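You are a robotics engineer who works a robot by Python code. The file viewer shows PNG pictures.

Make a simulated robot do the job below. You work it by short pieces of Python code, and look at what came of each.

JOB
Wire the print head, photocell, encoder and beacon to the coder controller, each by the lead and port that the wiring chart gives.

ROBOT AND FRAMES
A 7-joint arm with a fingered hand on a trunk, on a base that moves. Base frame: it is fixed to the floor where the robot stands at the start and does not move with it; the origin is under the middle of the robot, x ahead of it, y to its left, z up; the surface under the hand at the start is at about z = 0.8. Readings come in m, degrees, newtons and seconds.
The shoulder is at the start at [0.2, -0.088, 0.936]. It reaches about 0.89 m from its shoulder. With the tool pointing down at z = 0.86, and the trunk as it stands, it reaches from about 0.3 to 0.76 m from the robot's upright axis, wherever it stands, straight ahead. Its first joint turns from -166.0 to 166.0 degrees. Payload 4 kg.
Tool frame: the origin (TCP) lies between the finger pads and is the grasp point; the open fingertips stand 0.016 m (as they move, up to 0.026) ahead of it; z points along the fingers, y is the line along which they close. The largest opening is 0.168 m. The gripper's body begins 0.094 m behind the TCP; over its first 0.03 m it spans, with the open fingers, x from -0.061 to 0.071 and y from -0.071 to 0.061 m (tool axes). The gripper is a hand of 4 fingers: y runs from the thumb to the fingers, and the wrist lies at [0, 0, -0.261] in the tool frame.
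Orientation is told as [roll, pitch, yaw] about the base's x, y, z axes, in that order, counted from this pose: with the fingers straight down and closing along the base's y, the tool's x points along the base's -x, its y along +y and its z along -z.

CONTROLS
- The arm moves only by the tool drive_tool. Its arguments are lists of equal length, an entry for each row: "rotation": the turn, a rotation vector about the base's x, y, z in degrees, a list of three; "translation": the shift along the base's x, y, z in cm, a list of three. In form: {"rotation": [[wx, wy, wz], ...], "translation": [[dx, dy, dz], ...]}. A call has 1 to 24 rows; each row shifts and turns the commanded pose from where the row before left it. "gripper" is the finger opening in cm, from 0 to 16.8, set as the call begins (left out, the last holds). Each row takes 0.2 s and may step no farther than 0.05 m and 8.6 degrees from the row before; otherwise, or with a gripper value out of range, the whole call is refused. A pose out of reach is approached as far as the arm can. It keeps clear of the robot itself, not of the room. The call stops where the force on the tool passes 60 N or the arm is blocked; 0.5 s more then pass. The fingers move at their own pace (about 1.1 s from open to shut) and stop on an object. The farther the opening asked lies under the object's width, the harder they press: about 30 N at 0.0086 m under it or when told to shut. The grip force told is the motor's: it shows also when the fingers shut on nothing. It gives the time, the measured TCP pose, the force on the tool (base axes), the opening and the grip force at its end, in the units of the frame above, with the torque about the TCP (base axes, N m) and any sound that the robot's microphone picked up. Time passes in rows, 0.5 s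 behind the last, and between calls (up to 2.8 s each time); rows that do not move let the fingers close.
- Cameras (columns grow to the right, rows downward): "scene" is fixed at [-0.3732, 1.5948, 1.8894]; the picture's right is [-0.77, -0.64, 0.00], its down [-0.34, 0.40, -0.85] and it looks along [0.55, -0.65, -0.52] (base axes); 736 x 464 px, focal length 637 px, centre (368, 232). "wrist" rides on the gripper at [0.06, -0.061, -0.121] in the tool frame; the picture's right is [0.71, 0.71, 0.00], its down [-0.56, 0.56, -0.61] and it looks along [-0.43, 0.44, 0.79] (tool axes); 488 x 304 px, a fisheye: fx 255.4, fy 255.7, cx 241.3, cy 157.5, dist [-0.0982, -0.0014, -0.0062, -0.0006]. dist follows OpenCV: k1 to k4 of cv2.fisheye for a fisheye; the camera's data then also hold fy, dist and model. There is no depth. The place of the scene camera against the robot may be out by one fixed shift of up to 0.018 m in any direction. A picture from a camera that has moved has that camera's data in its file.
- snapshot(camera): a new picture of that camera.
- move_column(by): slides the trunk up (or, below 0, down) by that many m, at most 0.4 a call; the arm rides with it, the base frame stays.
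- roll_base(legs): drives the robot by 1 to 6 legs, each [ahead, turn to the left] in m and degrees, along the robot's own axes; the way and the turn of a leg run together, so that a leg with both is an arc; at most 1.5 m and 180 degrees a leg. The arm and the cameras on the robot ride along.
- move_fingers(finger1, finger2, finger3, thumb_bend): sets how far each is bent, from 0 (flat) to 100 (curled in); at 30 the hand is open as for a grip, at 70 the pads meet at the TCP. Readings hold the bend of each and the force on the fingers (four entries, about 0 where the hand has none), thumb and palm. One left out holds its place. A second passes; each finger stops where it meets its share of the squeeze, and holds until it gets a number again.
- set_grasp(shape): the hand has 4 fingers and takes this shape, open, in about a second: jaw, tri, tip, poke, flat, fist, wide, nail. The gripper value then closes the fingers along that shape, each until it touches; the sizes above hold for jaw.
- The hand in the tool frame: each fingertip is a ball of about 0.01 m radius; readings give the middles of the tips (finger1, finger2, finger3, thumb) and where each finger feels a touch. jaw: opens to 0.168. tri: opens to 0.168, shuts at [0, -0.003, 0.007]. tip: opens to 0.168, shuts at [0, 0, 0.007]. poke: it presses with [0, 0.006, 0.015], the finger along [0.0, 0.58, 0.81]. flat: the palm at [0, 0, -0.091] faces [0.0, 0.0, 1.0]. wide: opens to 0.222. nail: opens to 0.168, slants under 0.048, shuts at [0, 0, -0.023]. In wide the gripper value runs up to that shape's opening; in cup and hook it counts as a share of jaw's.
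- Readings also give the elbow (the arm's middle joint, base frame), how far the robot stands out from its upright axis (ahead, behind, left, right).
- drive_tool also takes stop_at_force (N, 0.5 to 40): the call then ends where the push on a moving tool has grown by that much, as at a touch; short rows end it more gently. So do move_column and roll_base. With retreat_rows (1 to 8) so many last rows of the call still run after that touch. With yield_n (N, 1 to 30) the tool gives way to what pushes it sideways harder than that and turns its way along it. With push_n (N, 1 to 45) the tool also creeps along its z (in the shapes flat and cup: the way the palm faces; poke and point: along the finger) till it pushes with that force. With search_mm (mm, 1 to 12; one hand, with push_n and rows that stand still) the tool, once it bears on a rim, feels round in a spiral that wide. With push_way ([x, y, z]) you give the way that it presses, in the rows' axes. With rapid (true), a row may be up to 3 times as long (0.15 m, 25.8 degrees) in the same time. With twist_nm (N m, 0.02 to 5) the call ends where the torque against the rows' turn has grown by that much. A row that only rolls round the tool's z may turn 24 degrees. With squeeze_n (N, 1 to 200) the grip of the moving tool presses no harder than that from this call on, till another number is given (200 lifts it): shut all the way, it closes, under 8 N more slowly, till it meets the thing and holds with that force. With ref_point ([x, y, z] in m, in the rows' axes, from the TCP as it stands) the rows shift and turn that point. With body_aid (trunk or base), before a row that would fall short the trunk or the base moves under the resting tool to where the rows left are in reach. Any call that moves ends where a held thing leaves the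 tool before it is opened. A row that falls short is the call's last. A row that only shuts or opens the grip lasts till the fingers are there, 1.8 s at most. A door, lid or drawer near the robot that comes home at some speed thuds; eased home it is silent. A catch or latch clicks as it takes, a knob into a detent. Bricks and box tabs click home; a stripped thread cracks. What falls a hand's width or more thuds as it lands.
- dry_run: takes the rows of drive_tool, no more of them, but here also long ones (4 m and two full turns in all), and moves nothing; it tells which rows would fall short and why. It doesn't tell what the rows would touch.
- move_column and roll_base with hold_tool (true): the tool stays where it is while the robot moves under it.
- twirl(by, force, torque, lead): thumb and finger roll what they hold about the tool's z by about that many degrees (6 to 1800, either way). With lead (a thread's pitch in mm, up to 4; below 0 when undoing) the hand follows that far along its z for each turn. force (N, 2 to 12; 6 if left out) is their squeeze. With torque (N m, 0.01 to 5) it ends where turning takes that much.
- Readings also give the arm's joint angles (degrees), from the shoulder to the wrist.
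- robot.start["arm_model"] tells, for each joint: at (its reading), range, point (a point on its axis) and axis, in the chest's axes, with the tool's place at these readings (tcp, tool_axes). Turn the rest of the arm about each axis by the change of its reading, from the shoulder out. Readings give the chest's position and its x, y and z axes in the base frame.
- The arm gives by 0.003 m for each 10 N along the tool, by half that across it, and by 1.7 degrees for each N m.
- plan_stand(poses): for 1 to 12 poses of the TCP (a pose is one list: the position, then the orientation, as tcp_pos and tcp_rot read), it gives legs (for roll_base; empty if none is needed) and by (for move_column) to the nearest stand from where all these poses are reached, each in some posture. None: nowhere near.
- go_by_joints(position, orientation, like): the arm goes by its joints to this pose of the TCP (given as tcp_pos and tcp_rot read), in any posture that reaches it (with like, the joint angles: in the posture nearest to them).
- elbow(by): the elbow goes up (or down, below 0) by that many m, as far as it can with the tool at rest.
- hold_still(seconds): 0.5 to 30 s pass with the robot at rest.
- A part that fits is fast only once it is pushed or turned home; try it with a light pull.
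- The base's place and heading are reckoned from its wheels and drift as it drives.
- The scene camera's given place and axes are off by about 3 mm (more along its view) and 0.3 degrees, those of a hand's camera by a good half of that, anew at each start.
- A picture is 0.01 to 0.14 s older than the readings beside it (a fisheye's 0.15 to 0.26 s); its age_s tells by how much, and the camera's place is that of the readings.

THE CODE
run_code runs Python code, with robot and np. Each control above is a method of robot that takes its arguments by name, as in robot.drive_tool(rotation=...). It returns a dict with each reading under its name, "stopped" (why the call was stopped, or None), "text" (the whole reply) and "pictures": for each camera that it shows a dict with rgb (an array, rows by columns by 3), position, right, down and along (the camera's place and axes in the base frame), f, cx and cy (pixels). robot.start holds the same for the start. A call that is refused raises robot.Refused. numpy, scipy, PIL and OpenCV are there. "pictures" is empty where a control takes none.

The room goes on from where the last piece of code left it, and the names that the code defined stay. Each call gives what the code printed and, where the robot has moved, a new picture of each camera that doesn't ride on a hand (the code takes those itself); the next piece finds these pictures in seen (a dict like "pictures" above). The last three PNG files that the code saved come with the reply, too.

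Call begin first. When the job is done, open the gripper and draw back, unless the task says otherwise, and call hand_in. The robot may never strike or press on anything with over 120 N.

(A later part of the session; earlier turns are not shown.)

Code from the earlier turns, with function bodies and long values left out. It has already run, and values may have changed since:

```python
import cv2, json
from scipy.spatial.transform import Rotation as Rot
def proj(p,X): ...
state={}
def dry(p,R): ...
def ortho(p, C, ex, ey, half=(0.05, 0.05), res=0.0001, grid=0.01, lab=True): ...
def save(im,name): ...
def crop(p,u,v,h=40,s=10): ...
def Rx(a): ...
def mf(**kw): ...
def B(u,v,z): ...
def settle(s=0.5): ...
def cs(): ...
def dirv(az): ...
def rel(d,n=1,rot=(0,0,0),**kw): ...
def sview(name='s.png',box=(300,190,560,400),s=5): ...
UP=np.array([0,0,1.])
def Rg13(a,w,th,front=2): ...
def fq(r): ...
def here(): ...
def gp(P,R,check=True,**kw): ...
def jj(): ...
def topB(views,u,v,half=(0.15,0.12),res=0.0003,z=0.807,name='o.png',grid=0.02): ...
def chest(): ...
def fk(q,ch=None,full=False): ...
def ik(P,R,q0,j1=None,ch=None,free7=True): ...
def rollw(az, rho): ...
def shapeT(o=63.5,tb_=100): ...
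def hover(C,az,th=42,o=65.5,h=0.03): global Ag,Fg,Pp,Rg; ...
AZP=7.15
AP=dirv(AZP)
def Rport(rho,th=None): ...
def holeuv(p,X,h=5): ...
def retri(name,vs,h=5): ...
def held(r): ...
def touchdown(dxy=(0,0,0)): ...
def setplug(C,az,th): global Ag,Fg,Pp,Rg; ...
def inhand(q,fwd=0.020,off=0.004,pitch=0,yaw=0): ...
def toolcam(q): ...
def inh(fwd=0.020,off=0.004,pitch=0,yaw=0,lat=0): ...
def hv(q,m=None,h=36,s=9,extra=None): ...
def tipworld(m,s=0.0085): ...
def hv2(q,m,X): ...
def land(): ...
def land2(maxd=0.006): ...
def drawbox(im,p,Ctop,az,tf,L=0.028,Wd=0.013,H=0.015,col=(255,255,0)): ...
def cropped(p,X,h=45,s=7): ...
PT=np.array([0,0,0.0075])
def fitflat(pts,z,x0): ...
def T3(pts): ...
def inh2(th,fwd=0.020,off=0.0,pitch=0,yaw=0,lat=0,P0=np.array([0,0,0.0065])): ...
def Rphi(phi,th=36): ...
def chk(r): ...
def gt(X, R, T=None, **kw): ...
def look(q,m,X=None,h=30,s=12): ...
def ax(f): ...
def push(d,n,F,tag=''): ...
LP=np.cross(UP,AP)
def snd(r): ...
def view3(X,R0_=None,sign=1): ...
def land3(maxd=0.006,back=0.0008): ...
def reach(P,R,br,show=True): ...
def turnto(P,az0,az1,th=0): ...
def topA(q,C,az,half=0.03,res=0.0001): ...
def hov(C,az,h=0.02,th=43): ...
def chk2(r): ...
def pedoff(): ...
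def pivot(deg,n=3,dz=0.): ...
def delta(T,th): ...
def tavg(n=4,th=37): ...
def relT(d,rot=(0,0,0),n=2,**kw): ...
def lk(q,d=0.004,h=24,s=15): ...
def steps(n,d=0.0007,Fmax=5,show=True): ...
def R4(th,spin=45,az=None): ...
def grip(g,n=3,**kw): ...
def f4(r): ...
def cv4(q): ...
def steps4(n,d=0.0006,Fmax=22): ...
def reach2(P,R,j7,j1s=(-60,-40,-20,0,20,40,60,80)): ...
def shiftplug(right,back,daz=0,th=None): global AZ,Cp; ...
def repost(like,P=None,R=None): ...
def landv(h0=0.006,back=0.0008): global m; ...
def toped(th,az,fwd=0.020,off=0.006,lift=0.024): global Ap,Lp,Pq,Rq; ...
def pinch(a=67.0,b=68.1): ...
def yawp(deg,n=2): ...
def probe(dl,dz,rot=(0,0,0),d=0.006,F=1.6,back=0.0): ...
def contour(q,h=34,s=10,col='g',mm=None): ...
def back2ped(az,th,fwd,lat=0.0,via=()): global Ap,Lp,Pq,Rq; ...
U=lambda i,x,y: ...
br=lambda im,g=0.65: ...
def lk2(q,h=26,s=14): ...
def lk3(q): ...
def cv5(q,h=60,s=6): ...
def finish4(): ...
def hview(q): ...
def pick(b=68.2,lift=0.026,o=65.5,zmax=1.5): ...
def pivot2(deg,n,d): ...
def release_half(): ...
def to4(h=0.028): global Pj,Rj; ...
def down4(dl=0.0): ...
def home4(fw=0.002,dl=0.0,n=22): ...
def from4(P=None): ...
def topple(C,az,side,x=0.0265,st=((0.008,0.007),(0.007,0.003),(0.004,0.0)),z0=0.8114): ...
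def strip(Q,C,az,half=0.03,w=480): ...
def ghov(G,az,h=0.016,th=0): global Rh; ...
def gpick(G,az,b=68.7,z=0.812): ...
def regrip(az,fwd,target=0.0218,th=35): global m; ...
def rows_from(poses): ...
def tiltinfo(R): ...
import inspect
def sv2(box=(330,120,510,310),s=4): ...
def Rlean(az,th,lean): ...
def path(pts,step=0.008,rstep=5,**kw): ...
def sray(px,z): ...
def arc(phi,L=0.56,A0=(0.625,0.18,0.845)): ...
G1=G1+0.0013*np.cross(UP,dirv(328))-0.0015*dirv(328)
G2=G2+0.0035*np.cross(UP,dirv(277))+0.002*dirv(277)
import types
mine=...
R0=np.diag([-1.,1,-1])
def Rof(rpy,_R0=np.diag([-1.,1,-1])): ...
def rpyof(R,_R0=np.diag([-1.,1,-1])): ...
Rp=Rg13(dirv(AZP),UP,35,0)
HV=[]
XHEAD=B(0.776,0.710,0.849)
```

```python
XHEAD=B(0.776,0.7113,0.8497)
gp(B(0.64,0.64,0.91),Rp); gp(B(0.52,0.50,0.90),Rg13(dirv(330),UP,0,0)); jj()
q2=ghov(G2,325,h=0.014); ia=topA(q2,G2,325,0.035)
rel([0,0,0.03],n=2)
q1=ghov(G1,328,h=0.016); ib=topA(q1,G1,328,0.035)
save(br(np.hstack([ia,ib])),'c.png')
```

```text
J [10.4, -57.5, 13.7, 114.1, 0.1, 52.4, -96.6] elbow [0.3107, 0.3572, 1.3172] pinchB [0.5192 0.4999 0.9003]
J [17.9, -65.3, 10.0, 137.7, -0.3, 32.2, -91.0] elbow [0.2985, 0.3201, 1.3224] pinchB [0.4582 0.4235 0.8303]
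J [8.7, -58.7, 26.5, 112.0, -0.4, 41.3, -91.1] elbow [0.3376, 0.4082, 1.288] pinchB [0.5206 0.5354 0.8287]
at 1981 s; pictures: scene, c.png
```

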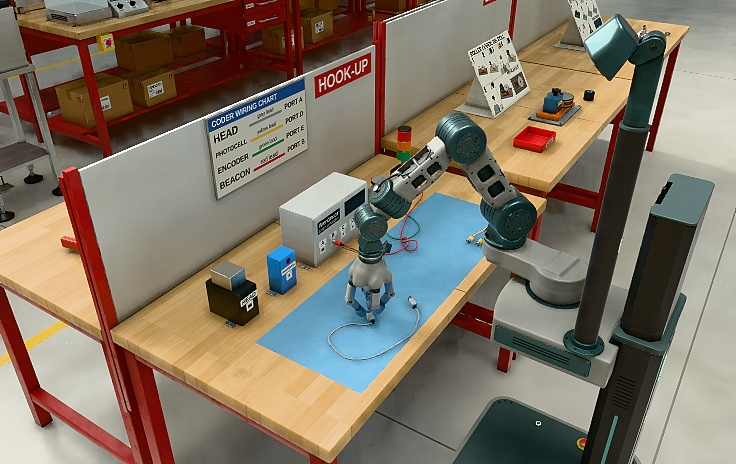

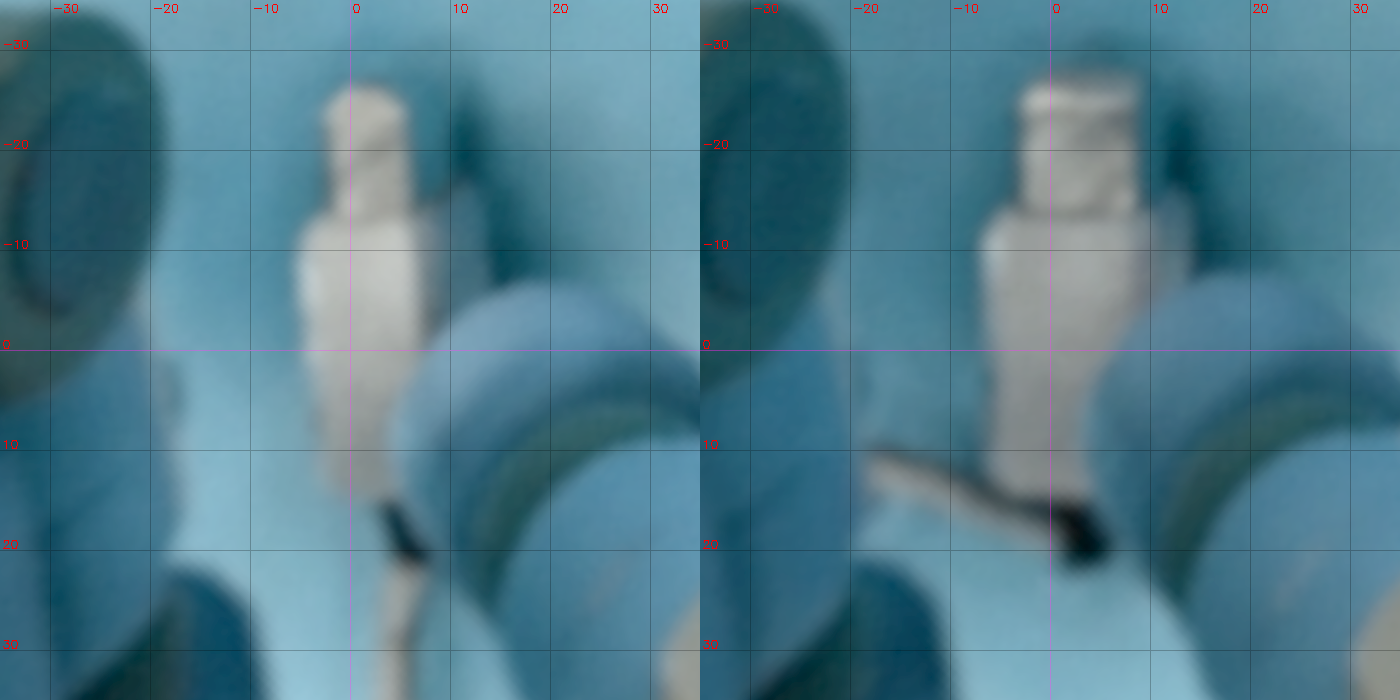

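```python
rt=lambda az:-np.cross(UP,dirv(az))
G1=G1+0.0015*rt(328)-0.0008*dirv(328); G2=G2+0.0010*rt(325)-0.001*dirv(325)
Rg=Rg13(dirv(328),UP,0,0); Ag=dirv(328); Pp=G1-0.003*Ag; Pp[2]=0.8112
mf(finger1=65.2,finger3=65.2)
gp(Pp+[0,0,0.012],Rg,step=0.005); gp(Pp+[0,0,0.005],Rg,step=0.004); land3(0.007,0.0005)
q=cs(); save(cv5(q),'c.png')
```

```text
t=1986.7 f1=(21.1,6.4) f3=(-20.3,7.3) F=0.0,0.5 oth=0.0,0.0 grip=0.7 ext=[0.2, -0.2, -0.1] touch=None,[-0.021, 0.001, 0.0181] stopped in row 14: the force on the tool changed by as much as was asked; the commanded pose now lies on the row's line, as far along as the tool got
t=1987.8 f1=(20.2,5.5) f3=(-19.6,5.6) F=0.0,0.0 oth=0.1,0.0 grip=0.1 ext=[-0.9, 0.0, -0.2] touch=None,None 
landed [ 0.9 -0.7  0.1]
at 1988 s; pictures: scene, c.png
```

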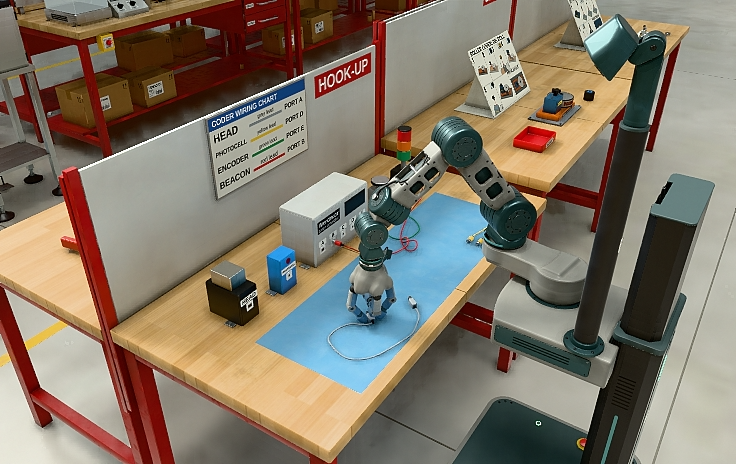

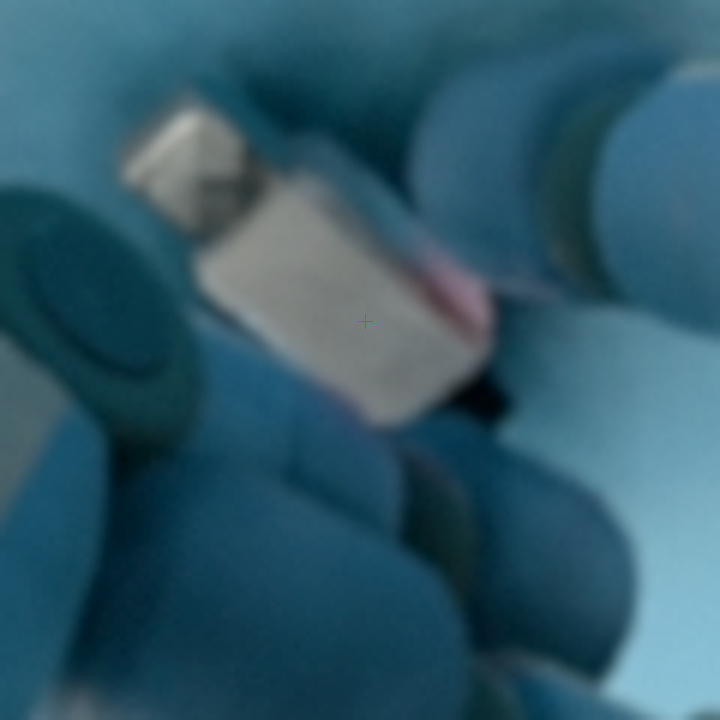

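```python
r=mf(finger1=66.5,finger3=66.5); fq(r)
r=mf(finger1=67.2,finger3=67.2); fq(r)
r=mf(finger1=67.7,finger3=67.7); fq(r); qa=cs()
r=rel([0,0,0.004],n=2); fq(r); qb=cs()
save(np.hstack([cv5(qa),cv5(qb)]),'c.png')
```

```text
t=1988.7 f1=(17.7,6.3) f3=(-17.9,6.4) F=0.0,0.1 oth=0.0,0.0 grip=0.0 ext=[-0.4, 0.6, -0.6] touch=None,None 
t=1990.0 f1=(15.6,7.3) f3=(-15.5,7.0) F=3.5,3.4 oth=0.0,0.0 grip=3.7 ext=[-0.8, -0.3, 0.0] touch=[0.008, -0.0003, 0.007],[-0.0083, 0.0001, 0.0071] 
t=1990.8 f1=(16.5,8.3) f3=(-15.5,7.0) F=2.4,2.4 oth=0.1,0.0 grip=2.3 ext=[-0.4, -0.4, 2.2] touch=[0.0084, 0.0008, 0.0085],[-0.0078, 0.0001, 0.007] 
t=1991.6 f1=(16.5,8.3) f3=(-15.5,7.0) F=2.1,2.1 oth=0.0,0.1 grip=2.2 ext=[-0.3, 0.2, -0.2] touch=[0.0093, 0.0014, 0.0078],[-0.0082, 0.0, 0.007]
at 1992 s; pictures: scene, c.png
```

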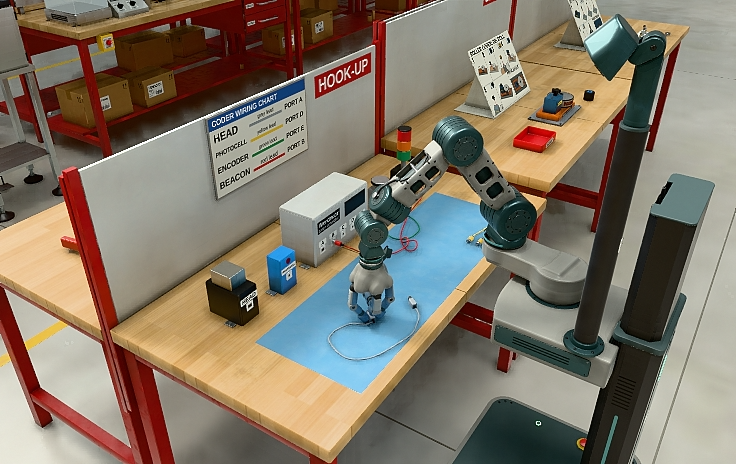

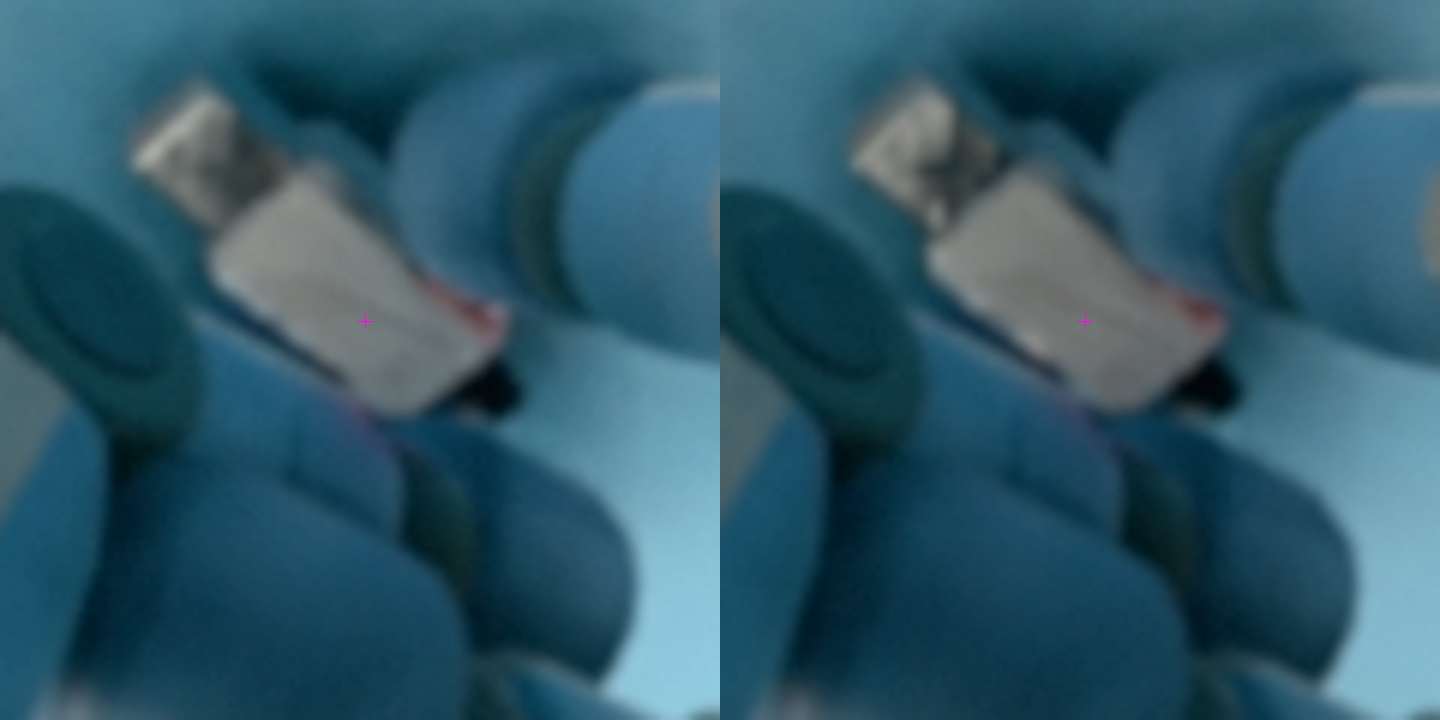

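```python
r=mf(finger1=68.0,finger3=68.0); chk2(r)
r=rel([0,0,0.028],n=4); chk2(r)
Ap=dirv(325); Lp=np.cross(UP,Ap); Rq=Rg13(Ap,UP,0,0)
Pq=G2-0.002*Ap; Pq[2]=0.8278
chk2(gp(Pq+[0,0,0.014],Rq,step=0.012)); settle(); qa=cs()
chk2(gp(Pq+[0,0,0.004],Rq,step=0.004))
r=rel([0,0,-0.006],n=12,stop_at_force=1.2); fq(r); print(np.round([(here()-Pq)@x*1000 for x in (Ap,Lp,UP)],1)); qb=cs()
save(np.hstack([cv5(qa),cv5(qb)]),'c.png')
sview('s.png',box=(340,270,440,370),s=8);
```

```text
t=1992.5 f1=(13.7,7.2) f3=(-15.9,8.2) F=9.0,9.0 oth=0.0,0.0 grip=9.2 ext=[-0.5, -0.4, -0.8] touch=[0.0075, 0.0001, 0.0074],[-0.0082, -0.0001, 0.0083] 
t=1993.8 f1=(14.6,7.8) f3=(-15.9,8.2) F=8.9,9.1 oth=0.1,0.0 grip=9.0 ext=[-0.3, 1.0, 0.0] touch=[0.0082, -0.0001, 0.0067],[-0.0094, -0.0005, 0.0085] 
t=1996.3 f1=(14.3,7.0) f3=(-15.9,8.2) F=9.0,9.0 oth=0.1,0.0 grip=8.7 ext=[0.8, -0.5, 0.4] touch=[0.008, 0.0004, 0.0066],[-0.0094, -0.0008, 0.0084] 
t=1998.0 f1=(14.3,7.0) f3=(-15.9,8.2) F=9.0,9.0 oth=0.0,0.0 grip=9.2 ext=[-0.4, 0.2, -0.8] touch=[0.0083, 0.0001, 0.0072],[-0.0091, 0.0001, 0.0079] 
t=2000.5 f1=(16.8,9.0) f3=(-14.1,7.4) F=6.7,7.0 oth=0.1,0.0 grip=6.5 ext=[0.6, -0.3, 2.5] touch=[0.0103, 0.0004, 0.0082],[-0.007, 0.0, 0.0067] stopped in row 10: the force on the tool changed by as much as was asked; the commanded pose now lies on the row's line, as far along as the tool got
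[ 1.3 -0.1  1.6]
at 2000 s; pictures: scene, c.png, s.png
```

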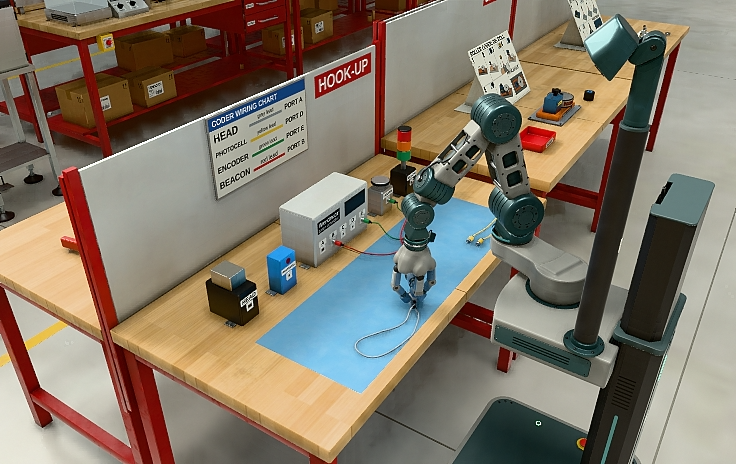

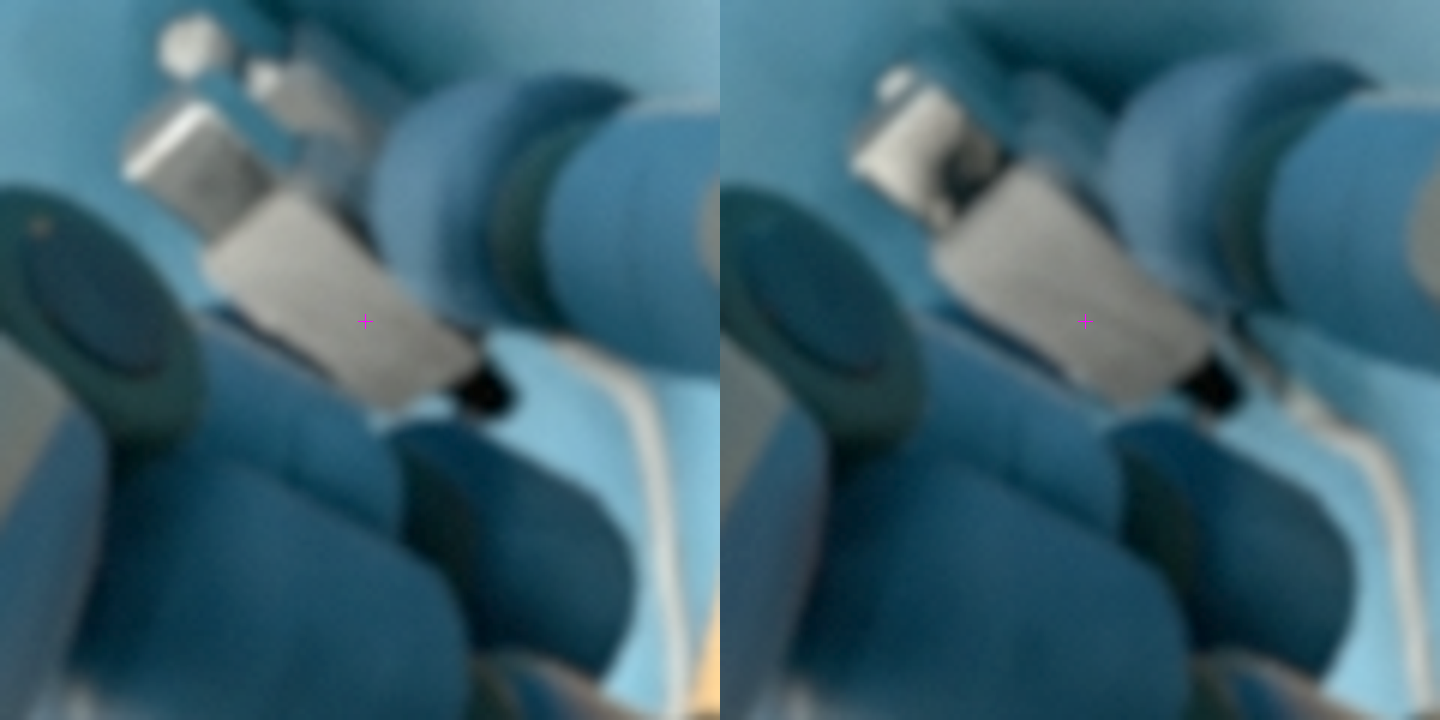

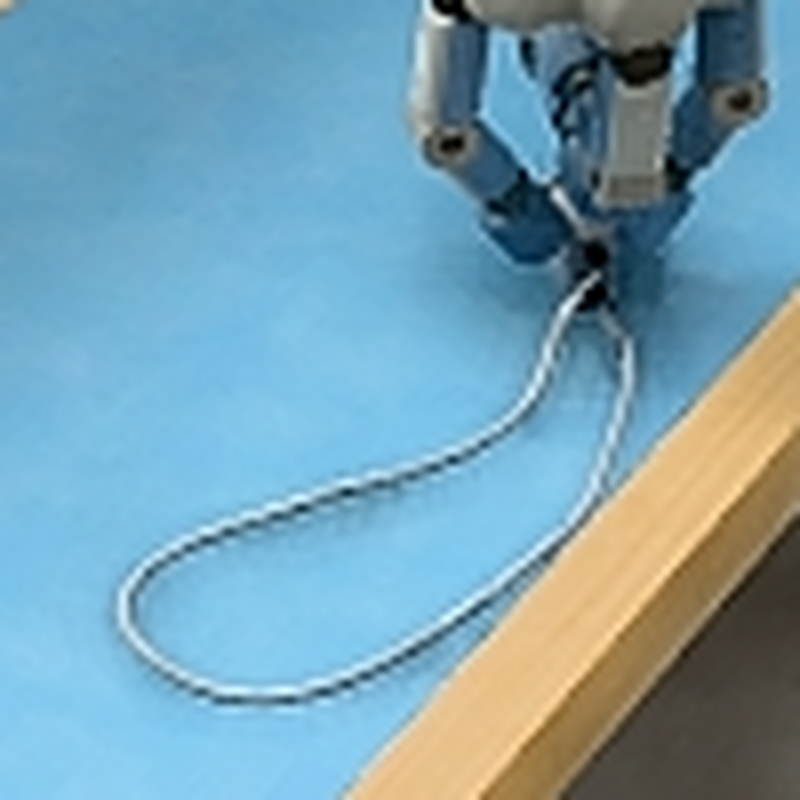

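```python
r=rel([0,0,0.0004]); r=mf(finger1=66.6,finger3=66.6); fq(r); settle(); qa=cs()
Pe=G2-0.0068*Ap; Pe[2]=0.8165+0.0065+0.0005
r=pivot2(16,3,Pe-here()); fq(r); print(np.round([(here()-Pe)@x*1000 for x in (Ap,Lp,UP)],1)); qb=cs()
save(np.hstack([cv5(qa),cv5(qb)]),'c.png')
```

```text
t=2001.9 f1=(18.9,6.7) f3=(-17.7,7.0) F=0.1,0.0 oth=0.1,0.0 grip=0.4 ext=[-0.1, 0.0, 0.3] touch=None,None 
t=2003.6 f1=(17.8,7.3) f3=(-17.7,7.0) F=0.1,0.0 oth=0.0,0.0 grip=0.1 ext=[0.0, -0.6, -0.1] touch=None,None 
[-0.3 -0.4 -1.1]
at 2004 s; pictures: scene, c.png
```

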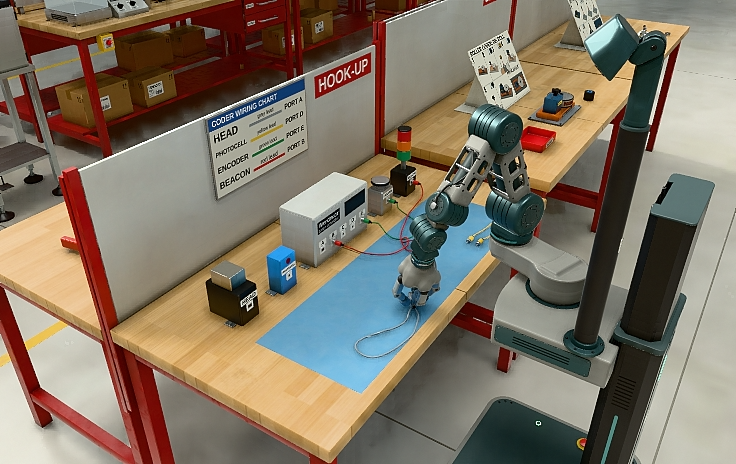

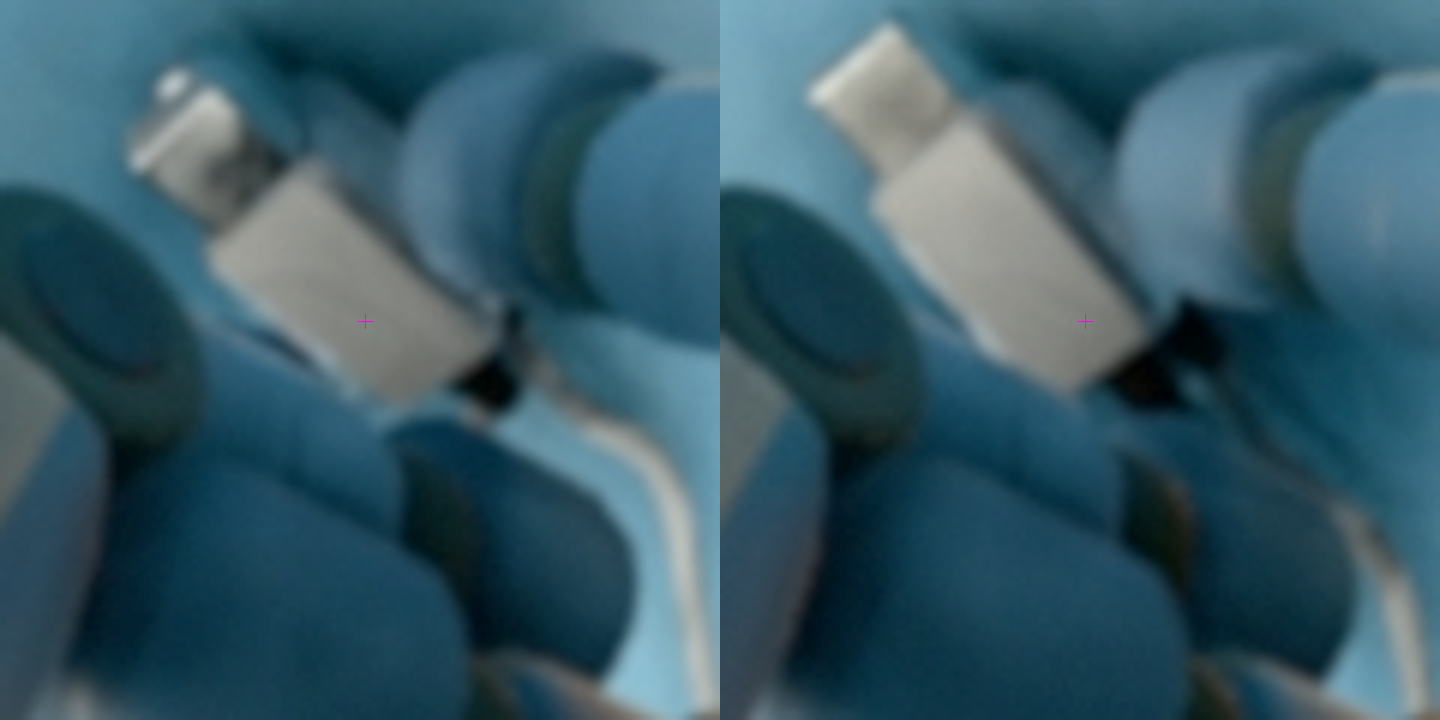

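```python
r=pivot(19,n=3); fq(r); jj()
r=mf(finger1=67.2,finger3=67.2); fq(r); r=mf(finger1=68.0,finger3=68.0); chk2(r); settle(); qg=cs(); print(np.round([(here()-Pe)@x*1000 for x in (Ap,Lp,UP)],1))
def gframe(th,fwd=0.021,off=0.0,pitch=0,yaw=0,lat=0,roll=0,P0=np.array([0,0,0.0075])):
    t=np.radians(th); a=np.array([0,-np.cos(t),np.sin(t)]); w=np.array([0,-np.sin(t),-np.cos(t)]); l=np.cross(w,a)
    M=np.array([a,l,w]).T@Rot.from_euler('zyx',[yaw,-pitch,roll],degrees=True).as_matrix()
    return P0-off*w+lat*l+fwd*M[:,0],M
GD=dict(L=0.028,W=0.0165,H=0.013,nl=0.012,nw=0.012,nh=0.008)
def boxedges(x0,x1,w,h):
    c=[np.array([x,y*w/2,z*h/2]) for x in (x0,x1) for y in (-1,1) for z in (-1,1)]
    return [(c[i],c[j]) for i in range(8) for j in range(i+1,8) if bin(i^j).count('1')==1]
def gov(p,F,M,X=None,h=42,s=9,hole=None,g=0.75,draw=True):
    X=F-0.006*M[:,0] if X is None else X
    u,v=proj(p,X);u=int(round(u));v=int(round(v)); im=br(crop(p,u,v,h,s).copy(),g); tf=lambda uv:tuple(int(x) for x in np.round(((uv-[u-h,v-h]+0.5)*s-0.5)*8))
    if draw:
      for E,col in ((boxedges(-GD['L'],0,GD['W'],GD['H']),(255,255,0)),(boxedges(0,GD['nl'],GD['nw'],GD['nh']),(255,0,255))):
        for a,b in E:
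            if (a[2]<0 and b[2]<0 and a[1]>0 and b[1]>0) : continue
            cv2.line(im,tf(proj(p,F+M@a)),tf(proj(p,F+M@b)),col,1,cv2.LINE_AA,3)
    if hole is not None:
        C,l,w=hole; cs_=[C+y*0.0065*l+z*0.0045*w for y,z in ((-1,-1),(-1,1),(1,1),(1,-1))]
        for i in range(4): cv2.line(im,tf(proj(p,cs_[i])),tf(proj(p,cs_[(i+1)%4])),(0,255,0),1,cv2.LINE_AA,3)
    return im
F_,M_=gframe(35); save(np.hstack([gov(toolcam(qg),F_,M_,draw=False),gov(toolcam(qg),F_,M_)]),'c.png')
```

```text
t=2004.8 f1=(17.8,7.3) f3=(-17.7,7.0) F=0.0,0.0 oth=0.0,0.0 grip=0.0 ext=[1.1, -0.3, -0.4] touch=None,None 
J [5.4, -94.0, 25.7, 135.6, 33.9, 37.5, -66.3] elbow [0.2402, 0.4382, 1.291] pinchB [0.4514 0.4274 0.8219]
t=2006.0 f1=(16.1,6.7) f3=(-15.5,6.8) F=3.4,3.5 oth=0.1,0.0 grip=3.6 ext=[-0.4, 0.1, 1.0] touch=[0.0086, -0.0004, 0.0064],[-0.0095, 0.0001, 0.0069] 
t=2006.9 f1=(15.8,8.0) f3=(-14.6,7.7) F=7.8,8.3 oth=0.0,0.0 grip=8.3 ext=[-0.2, 0.3, 1.8] touch=[0.0086, -0.0001, 0.0083],[-0.0079, 0.0001, 0.0075] 
[-0.4 -0.3 -0. ]
at 2007 s; pictures: scene, c.png
```

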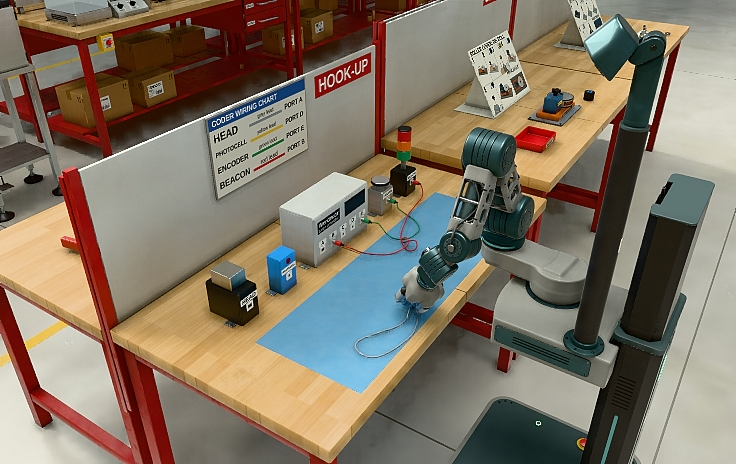

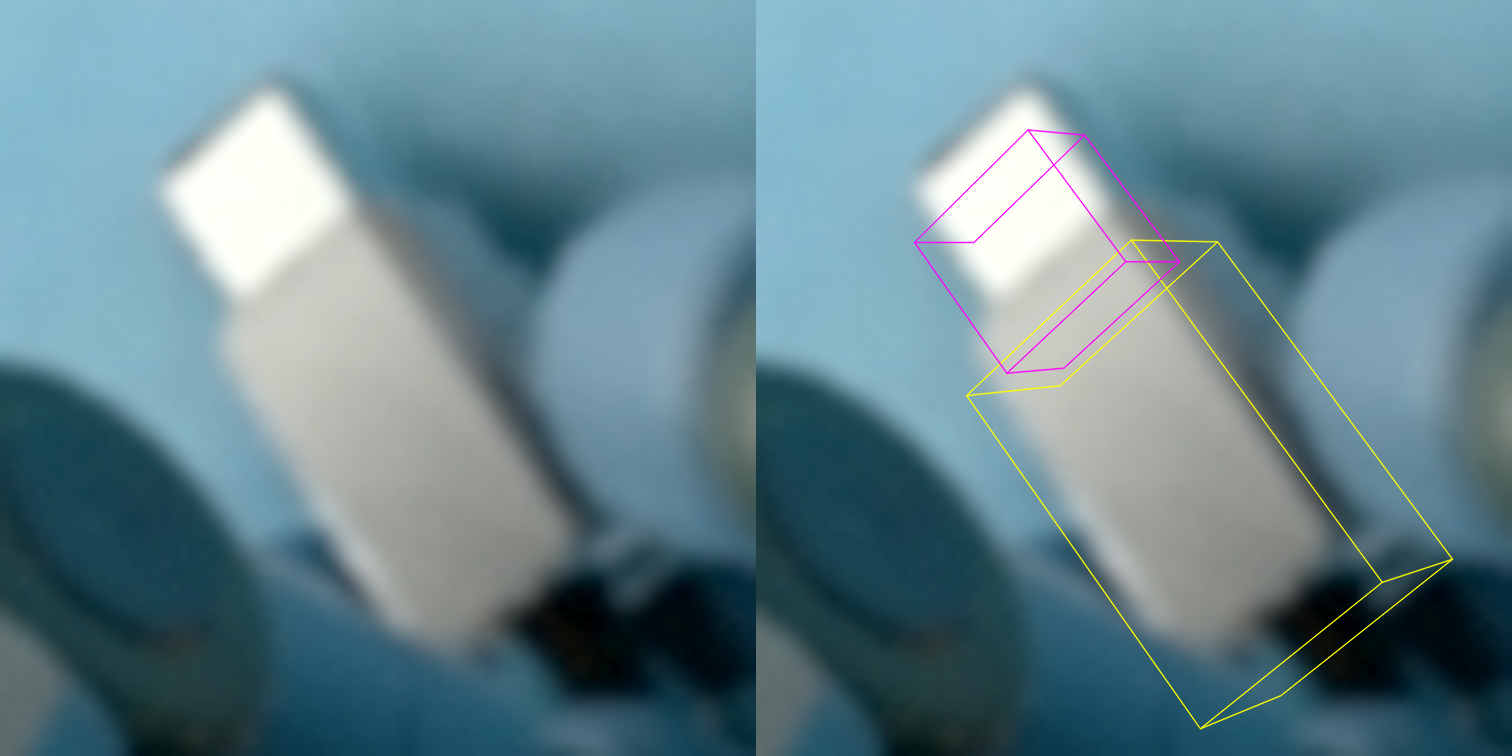

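```python
r=mf(finger1=66.6,finger3=66.6); fq(r)
r=rel(0.0025*Ap,n=2); r=mf(finger1=67.2,finger3=67.2); fq(r); r=mf(finger1=68.0,finger3=68.0); chk2(r); settle(); qa=cs(); print(np.round([(here()-Pe)@x*1000 for x in (Ap,Lp,UP)],1))
r=rel([0,0,0.004],n=2); chk2(r); r=rel([0,0,0.03],n=3); chk2(r); T_=tavg(3,35); qb=cs()
F_,M_=gframe(35,fwd=0.022,lat=-0.0004,yaw=-2); save(np.hstack([gov(toolcam(qa),F_,M_),gov(toolcam(qb),F_,M_)]),'c.png')
```

```text
t=2008.4 f1=(19.4,6.3) f3=(-19.6,7.5) F=0.0,0.0 oth=0.1,0.0 grip=0.0 ext=[0.0, -1.0, 0.0] touch=None,None 
t=2010.3 f1=(15.5,7.0) f3=(-16.6,7.0) F=3.7,3.7 oth=0.1,0.0 grip=3.2 ext=[0.2, 0.7, 1.0] touch=[0.0093, -0.0001, 0.008],[-0.0073, -0.0002, 0.0075] 
t=2011.2 f1=(15.8,8.5) f3=(-15.0,8.7) F=8.0,7.7 oth=0.0,0.0 grip=7.9 ext=[-0.6, 0.1, 2.8] touch=[0.0094, 0.0003, 0.0087],[-0.0093, -0.0003, 0.0077] 
[ 2.5 -0.9 -0.1]
t=2012.5 f1=(16.3,9.3) f3=(-15.0,8.7) F=7.4,7.4 oth=0.1,0.0 grip=7.1 ext=[-0.4, 0.2, 0.6] touch=[0.0098, -0.0003, 0.0094],[-0.008, -0.0001, 0.0082] 
t=2013.6 f1=(16.3,9.3) f3=(-15.0,8.7) F=7.4,7.4 oth=0.1,0.0 grip=7.1 ext=[1.1, 0.2, -0.1] touch=[0.0092, 0.0004, 0.0085],[-0.0084, 0.0005, 0.0078] 
t=2015.1 f1=(16.3,9.3) f3=(-15.0,8.7) F=7.4,7.4 oth=0.1,0.1 grip=7.5 ext=[0.7, -0.2, -0.4] touch=[0.0091, 0.0001, 0.0085],[-0.0074, 0.0003, 0.0073] 
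touch mean [ 8.97  0.07  9.07 -7.67 -0.2   7.47] tipz 9.0 shallow~ -1.1
at 2015 s; pictures: scene, c.png
```

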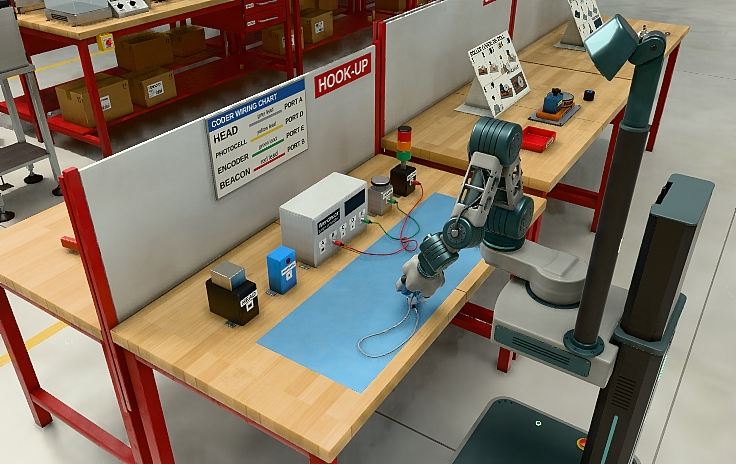

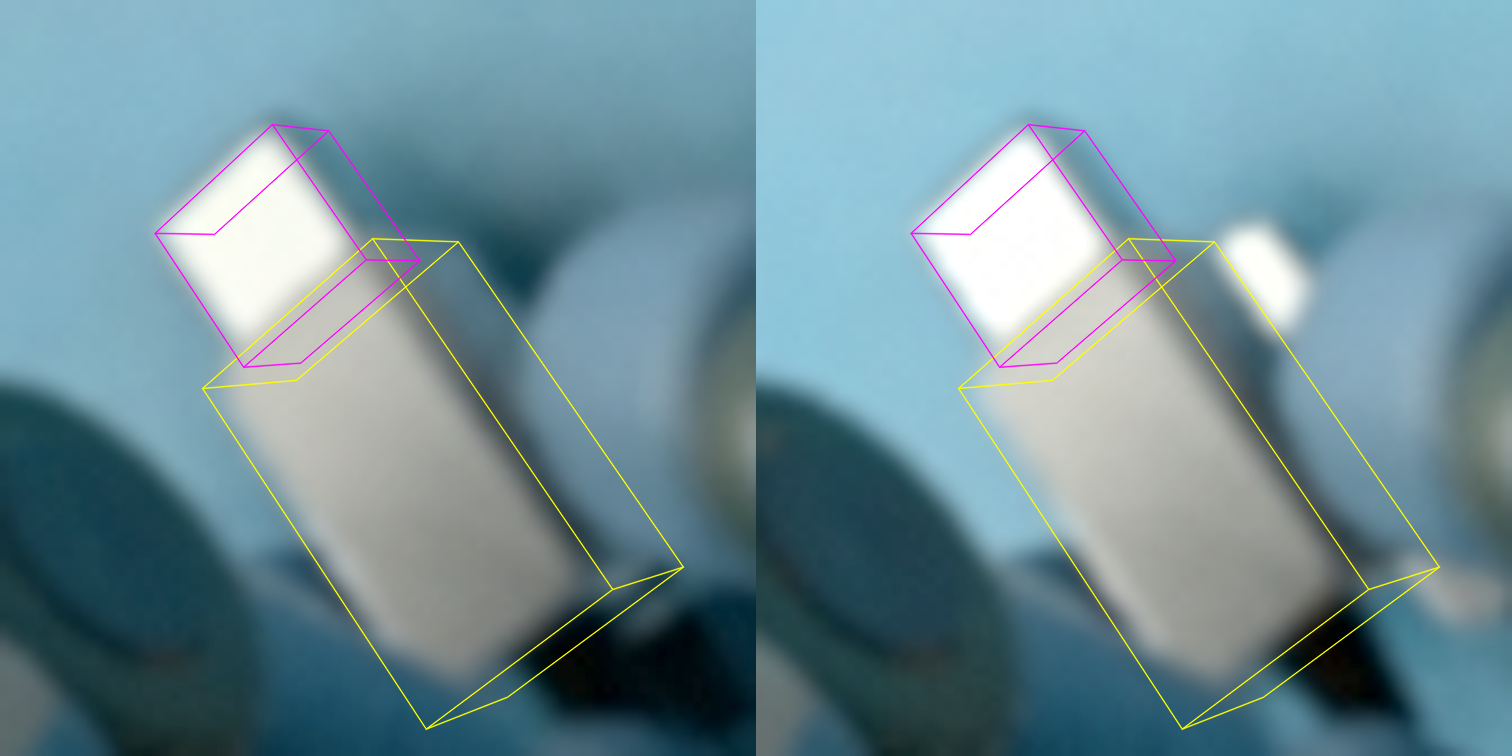

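```python
m=(F_,M_[:,0]); Tt=F_+0.012*M_[:,0]; XH=XHEAD.copy(); XB=XH
Ri=np.array([AP,LP,UP]).T@M_.T
chk2(gp(B(0.52,0.52,0.90),Rg13(dirv(330),UP,35,0),step=0.02))
chk2(gp(B(0.62,0.66,0.89),Rg13(dirv(350),UP,35,0),step=0.02)); jj()
chk2(gt(XH-0.05*AP+[0,0,0.005],Ri,step=0.02)); chk2(gt(XH-0.014*AP,Ri,step=0.008)); settle(); jj(); qa=cs()
def glk(q,h=30,s=12,draw=True):
    tip=q['tp']+q['tR']@Tt; d=(XH-tip)@AP
    return gov(toolcam(q),F_,M_,X=Tt+0.003*M_[:,0],h=h,s=s,hole=(Tt+d*M_[:,0],M_[:,1],M_[:,2]),draw=draw),d
ia,d=glk(qa); print(d,ax((qa['tp']+qa['tR']@Tt-XH)*1000))
chk2(gt(XH-0.007*AP,Ri,step=0.004)); settle(); qb=cs(); ib,d=glk(qb); print(d,ax((qb['tp']+qb['tR']@Tt-XH)*1000))
save(np.hstack([ia,ib]),'c.png')
```

```text
t=2016.9 f1=(16.3,9.3) f3=(-15.0,8.7) F=7.3,7.3 oth=0.1,0.0 grip=7.1 ext=[0.5, -0.4, -1.1] touch=[0.0094, 0.0, 0.0093],[-0.0081, -0.0006, 0.0079] 
t=2019.1 f1=(16.3,9.3) f3=(-15.0,8.7) F=7.3,7.3 oth=0.0,0.0 grip=7.9 ext=[-0.7, 1.3, 0.9] touch=[0.0099, -0.0003, 0.0089],[-0.0084, 0.0002, 0.008] 
J [-15.9, -54.9, 40.3, 88.6, 46.8, 38.2, -126.7] elbow [0.2857, 0.5464, 1.2479] pinchB [0.6207 0.6615 0.8902]
t=2020.7 f1=(16.3,9.3) f3=(-15.0,8.7) F=7.1,7.2 oth=0.0,0.0 grip=7.0 ext=[0.0, 0.1, 0.0] touch=[0.0083, 0.0008, 0.0088],[-0.0078, -0.0007, 0.0091] 
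t=2022.3 f1=(16.3,9.3) f3=(-15.0,8.7) F=7.3,7.3 oth=0.0,0.1 grip=6.7 ext=[0.9, -0.4, 0.6] touch=[0.0101, 0.0002, 0.0088],[-0.0074, -0.0006, 0.0087] 
J [-16.3, -40.7, 53.6, 71.0, 32.0, 29.4, -147.6] elbow [0.3437, 0.562, 1.1981] pinchB [0.7264 0.7117 0.8486]
0.015563922561786696 [-15.56   0.27  -1.32]
t=2023.9 f1=(16.3,9.3) f3=(-15.0,8.7) F=7.2,7.2 oth=0.1,0.1 grip=7.4 ext=[0.0, 0.1, 0.1] touch=[0.0087, 0.0, 0.0084],[-0.0077, 0.0005, 0.0074] 
0.006690579175524873 [-6.69  0.1   1.56]
at 2024 s; pictures: scene, c.png
```

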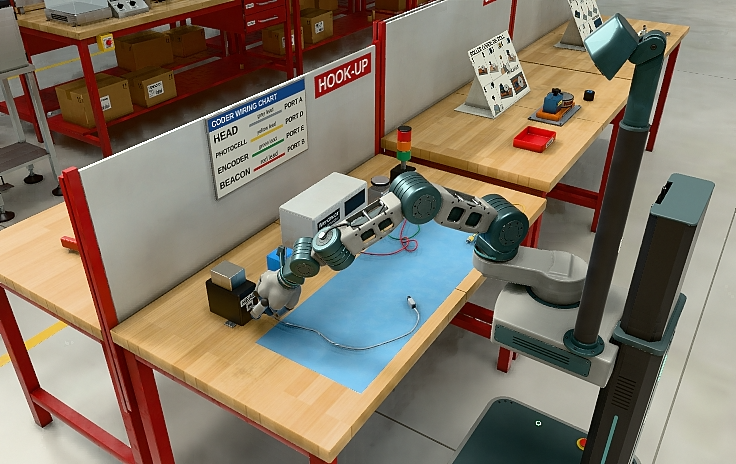

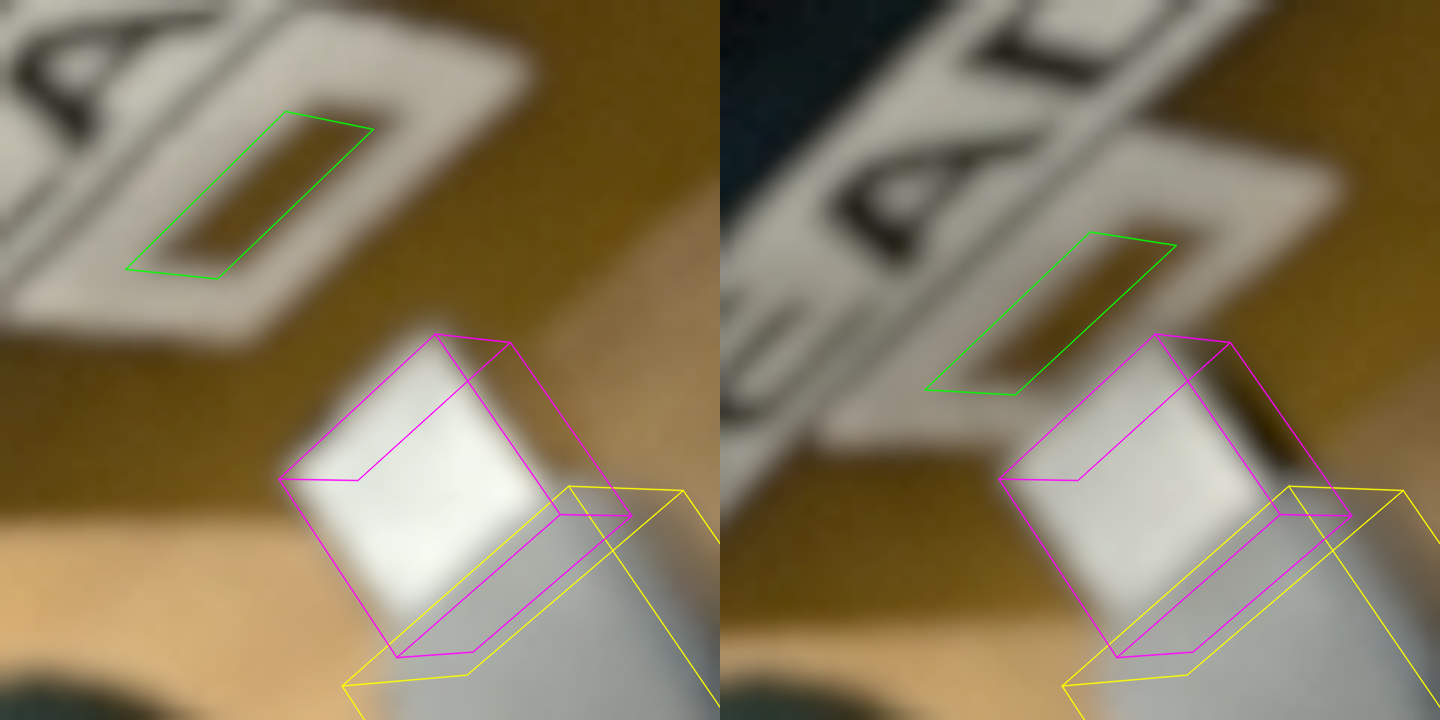

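```python
r=rel(-0.0011*LP+[0,0,-0.0026],n=2); r=rel(0.002*AP,n=2); settle(); qa=cs(); ia,d=glk(qa); print(d)
r=steps(13,0.0006,2.0); qb=cs(); ib,d=glk(qb); print(d)
save(np.hstack([ia,ib]),'c.png')
```

```text
0.004670686360385485
0 [-3.17 -0.91 -1.47] [-0.65 -0.32  0.  ] 7.2 7.2 [0.009, -0.0006, 0.0093] [-0.0083, -0.0004, 0.0078] []
1 [-2.22 -0.52 -1.67] [-0.6   0.07  0.1 ] 7.3 7.2 [0.009, -0.0002, 0.009] [-0.0073, 0.0002, 0.0093] []
2 [-2.41 -0.5  -1.67] [ 0.09 -0.11 -0.3 ] 7.3 7.2 [0.0094, -0.0001, 0.0092] [-0.0078, -0.0003, 0.0084] []
3 [-1.35 -0.03 -1.67] [ 0.4  -0.86  0.2 ] 7.2 7.2 [0.009, -0.0004, 0.0092] [-0.0084, 0.0006, 0.0073] []
4 [-1.73  0.12 -1.67] [ 0.37 -0.25 -0.4 ] 7.2 7.2 [0.0095, 0.0002, 0.0091] [-0.008, 0.0003, 0.0082] []
5 [-0.84  0.01 -1.77] [-0.27 -1.38  0.5 ] 7.5 7.3 [0.0087, 0.0003, 0.0087] [-0.0082, -0.0003, 0.0086] []
6 [ 0.56 -0.06 -1.67] [-0.36 -0.46  0.2 ] 7.5 7.1 [0.0093, -0.0004, 0.0092] [-0.0081, 0.0008, 0.0081] []
7 [ 1.05 -0.07 -2.14] [-1.3  -0.74  0.2 ] 7.8 7.2 [0.0091, 0.0, 0.0089] [-0.0077, 0.0, 0.0079] []
8 [ 0.97  0.02 -1.91] [-0.43 -1.05 -0.2 ] 7.8 7.2 [0.0094, 0.0, 0.0093] [-0.0077, 0.0005, 0.0078] []
9 [-0.2  -0.28 -0.67] [-3.36  0.52 -0.2 ] 7.9 7.3 [0.009, 0.0007, 0.0089] [-0.0074, 0.0005, 0.0086] []
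0.00019994628824935437
at 2031 s; pictures: scene, c.png
```

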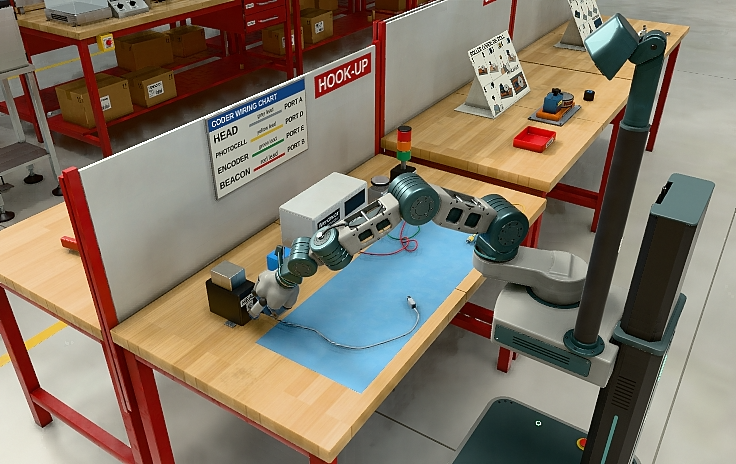

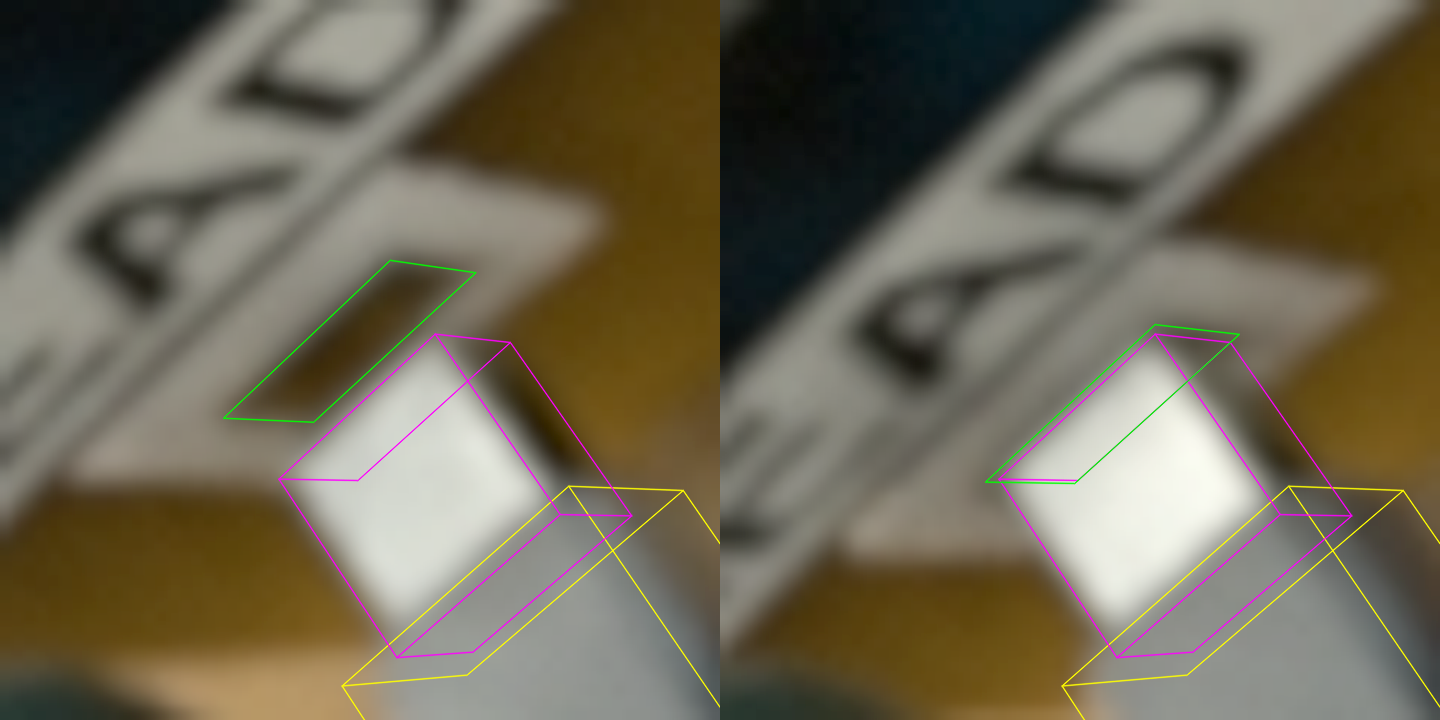

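```python
r=steps(5,0.0005,5.0); r=settle(); print(ax(r['mean force'])); qa=cs(); ia,d=glk(qa,draw=False); ib,d=glk(qa); print(d)
save(np.hstack([ia,ib]),'c.png')
```

```text
0 [-0.2  -0.28 -0.57] [-2.01 -0.76  0.1 ] 7.8 7.2 [0.009, 0.0003, 0.0093] [-0.0084, 0.0, 0.0085] []
1 [ 0.3  -0.33 -0.48] [-2.61 -1.49  0.5 ] 7.8 7.3 [0.0092, -0.0002, 0.0093] [-0.0085, -0.0001, 0.0083] []
2 [ 0.84 -1.62 -1.67] [-3.26 -1.1   0.  ] 7.8 7.3 [0.0097, -0.0003, 0.0089] [-0.0079, 0.0007, 0.0085] []
3 [ 1.66  0.9  -1.47] [-2.98 -1.24  0.  ] 8.3 7.2 [0.0085, -0.0006, 0.0092] [-0.0079, -0.0004, 0.0074] []
4 [ 1.66  0.9  -1.37] [-3.27 -0.4  -0.7 ] 8.2 7.1 [0.0088, 0.0002, 0.0088] [-0.0081, -0.0004, 0.0081] []
[-3.89 -1.25 -0.11]
-0.001661088360913329
at 2033 s; pictures: scene, c.png
```

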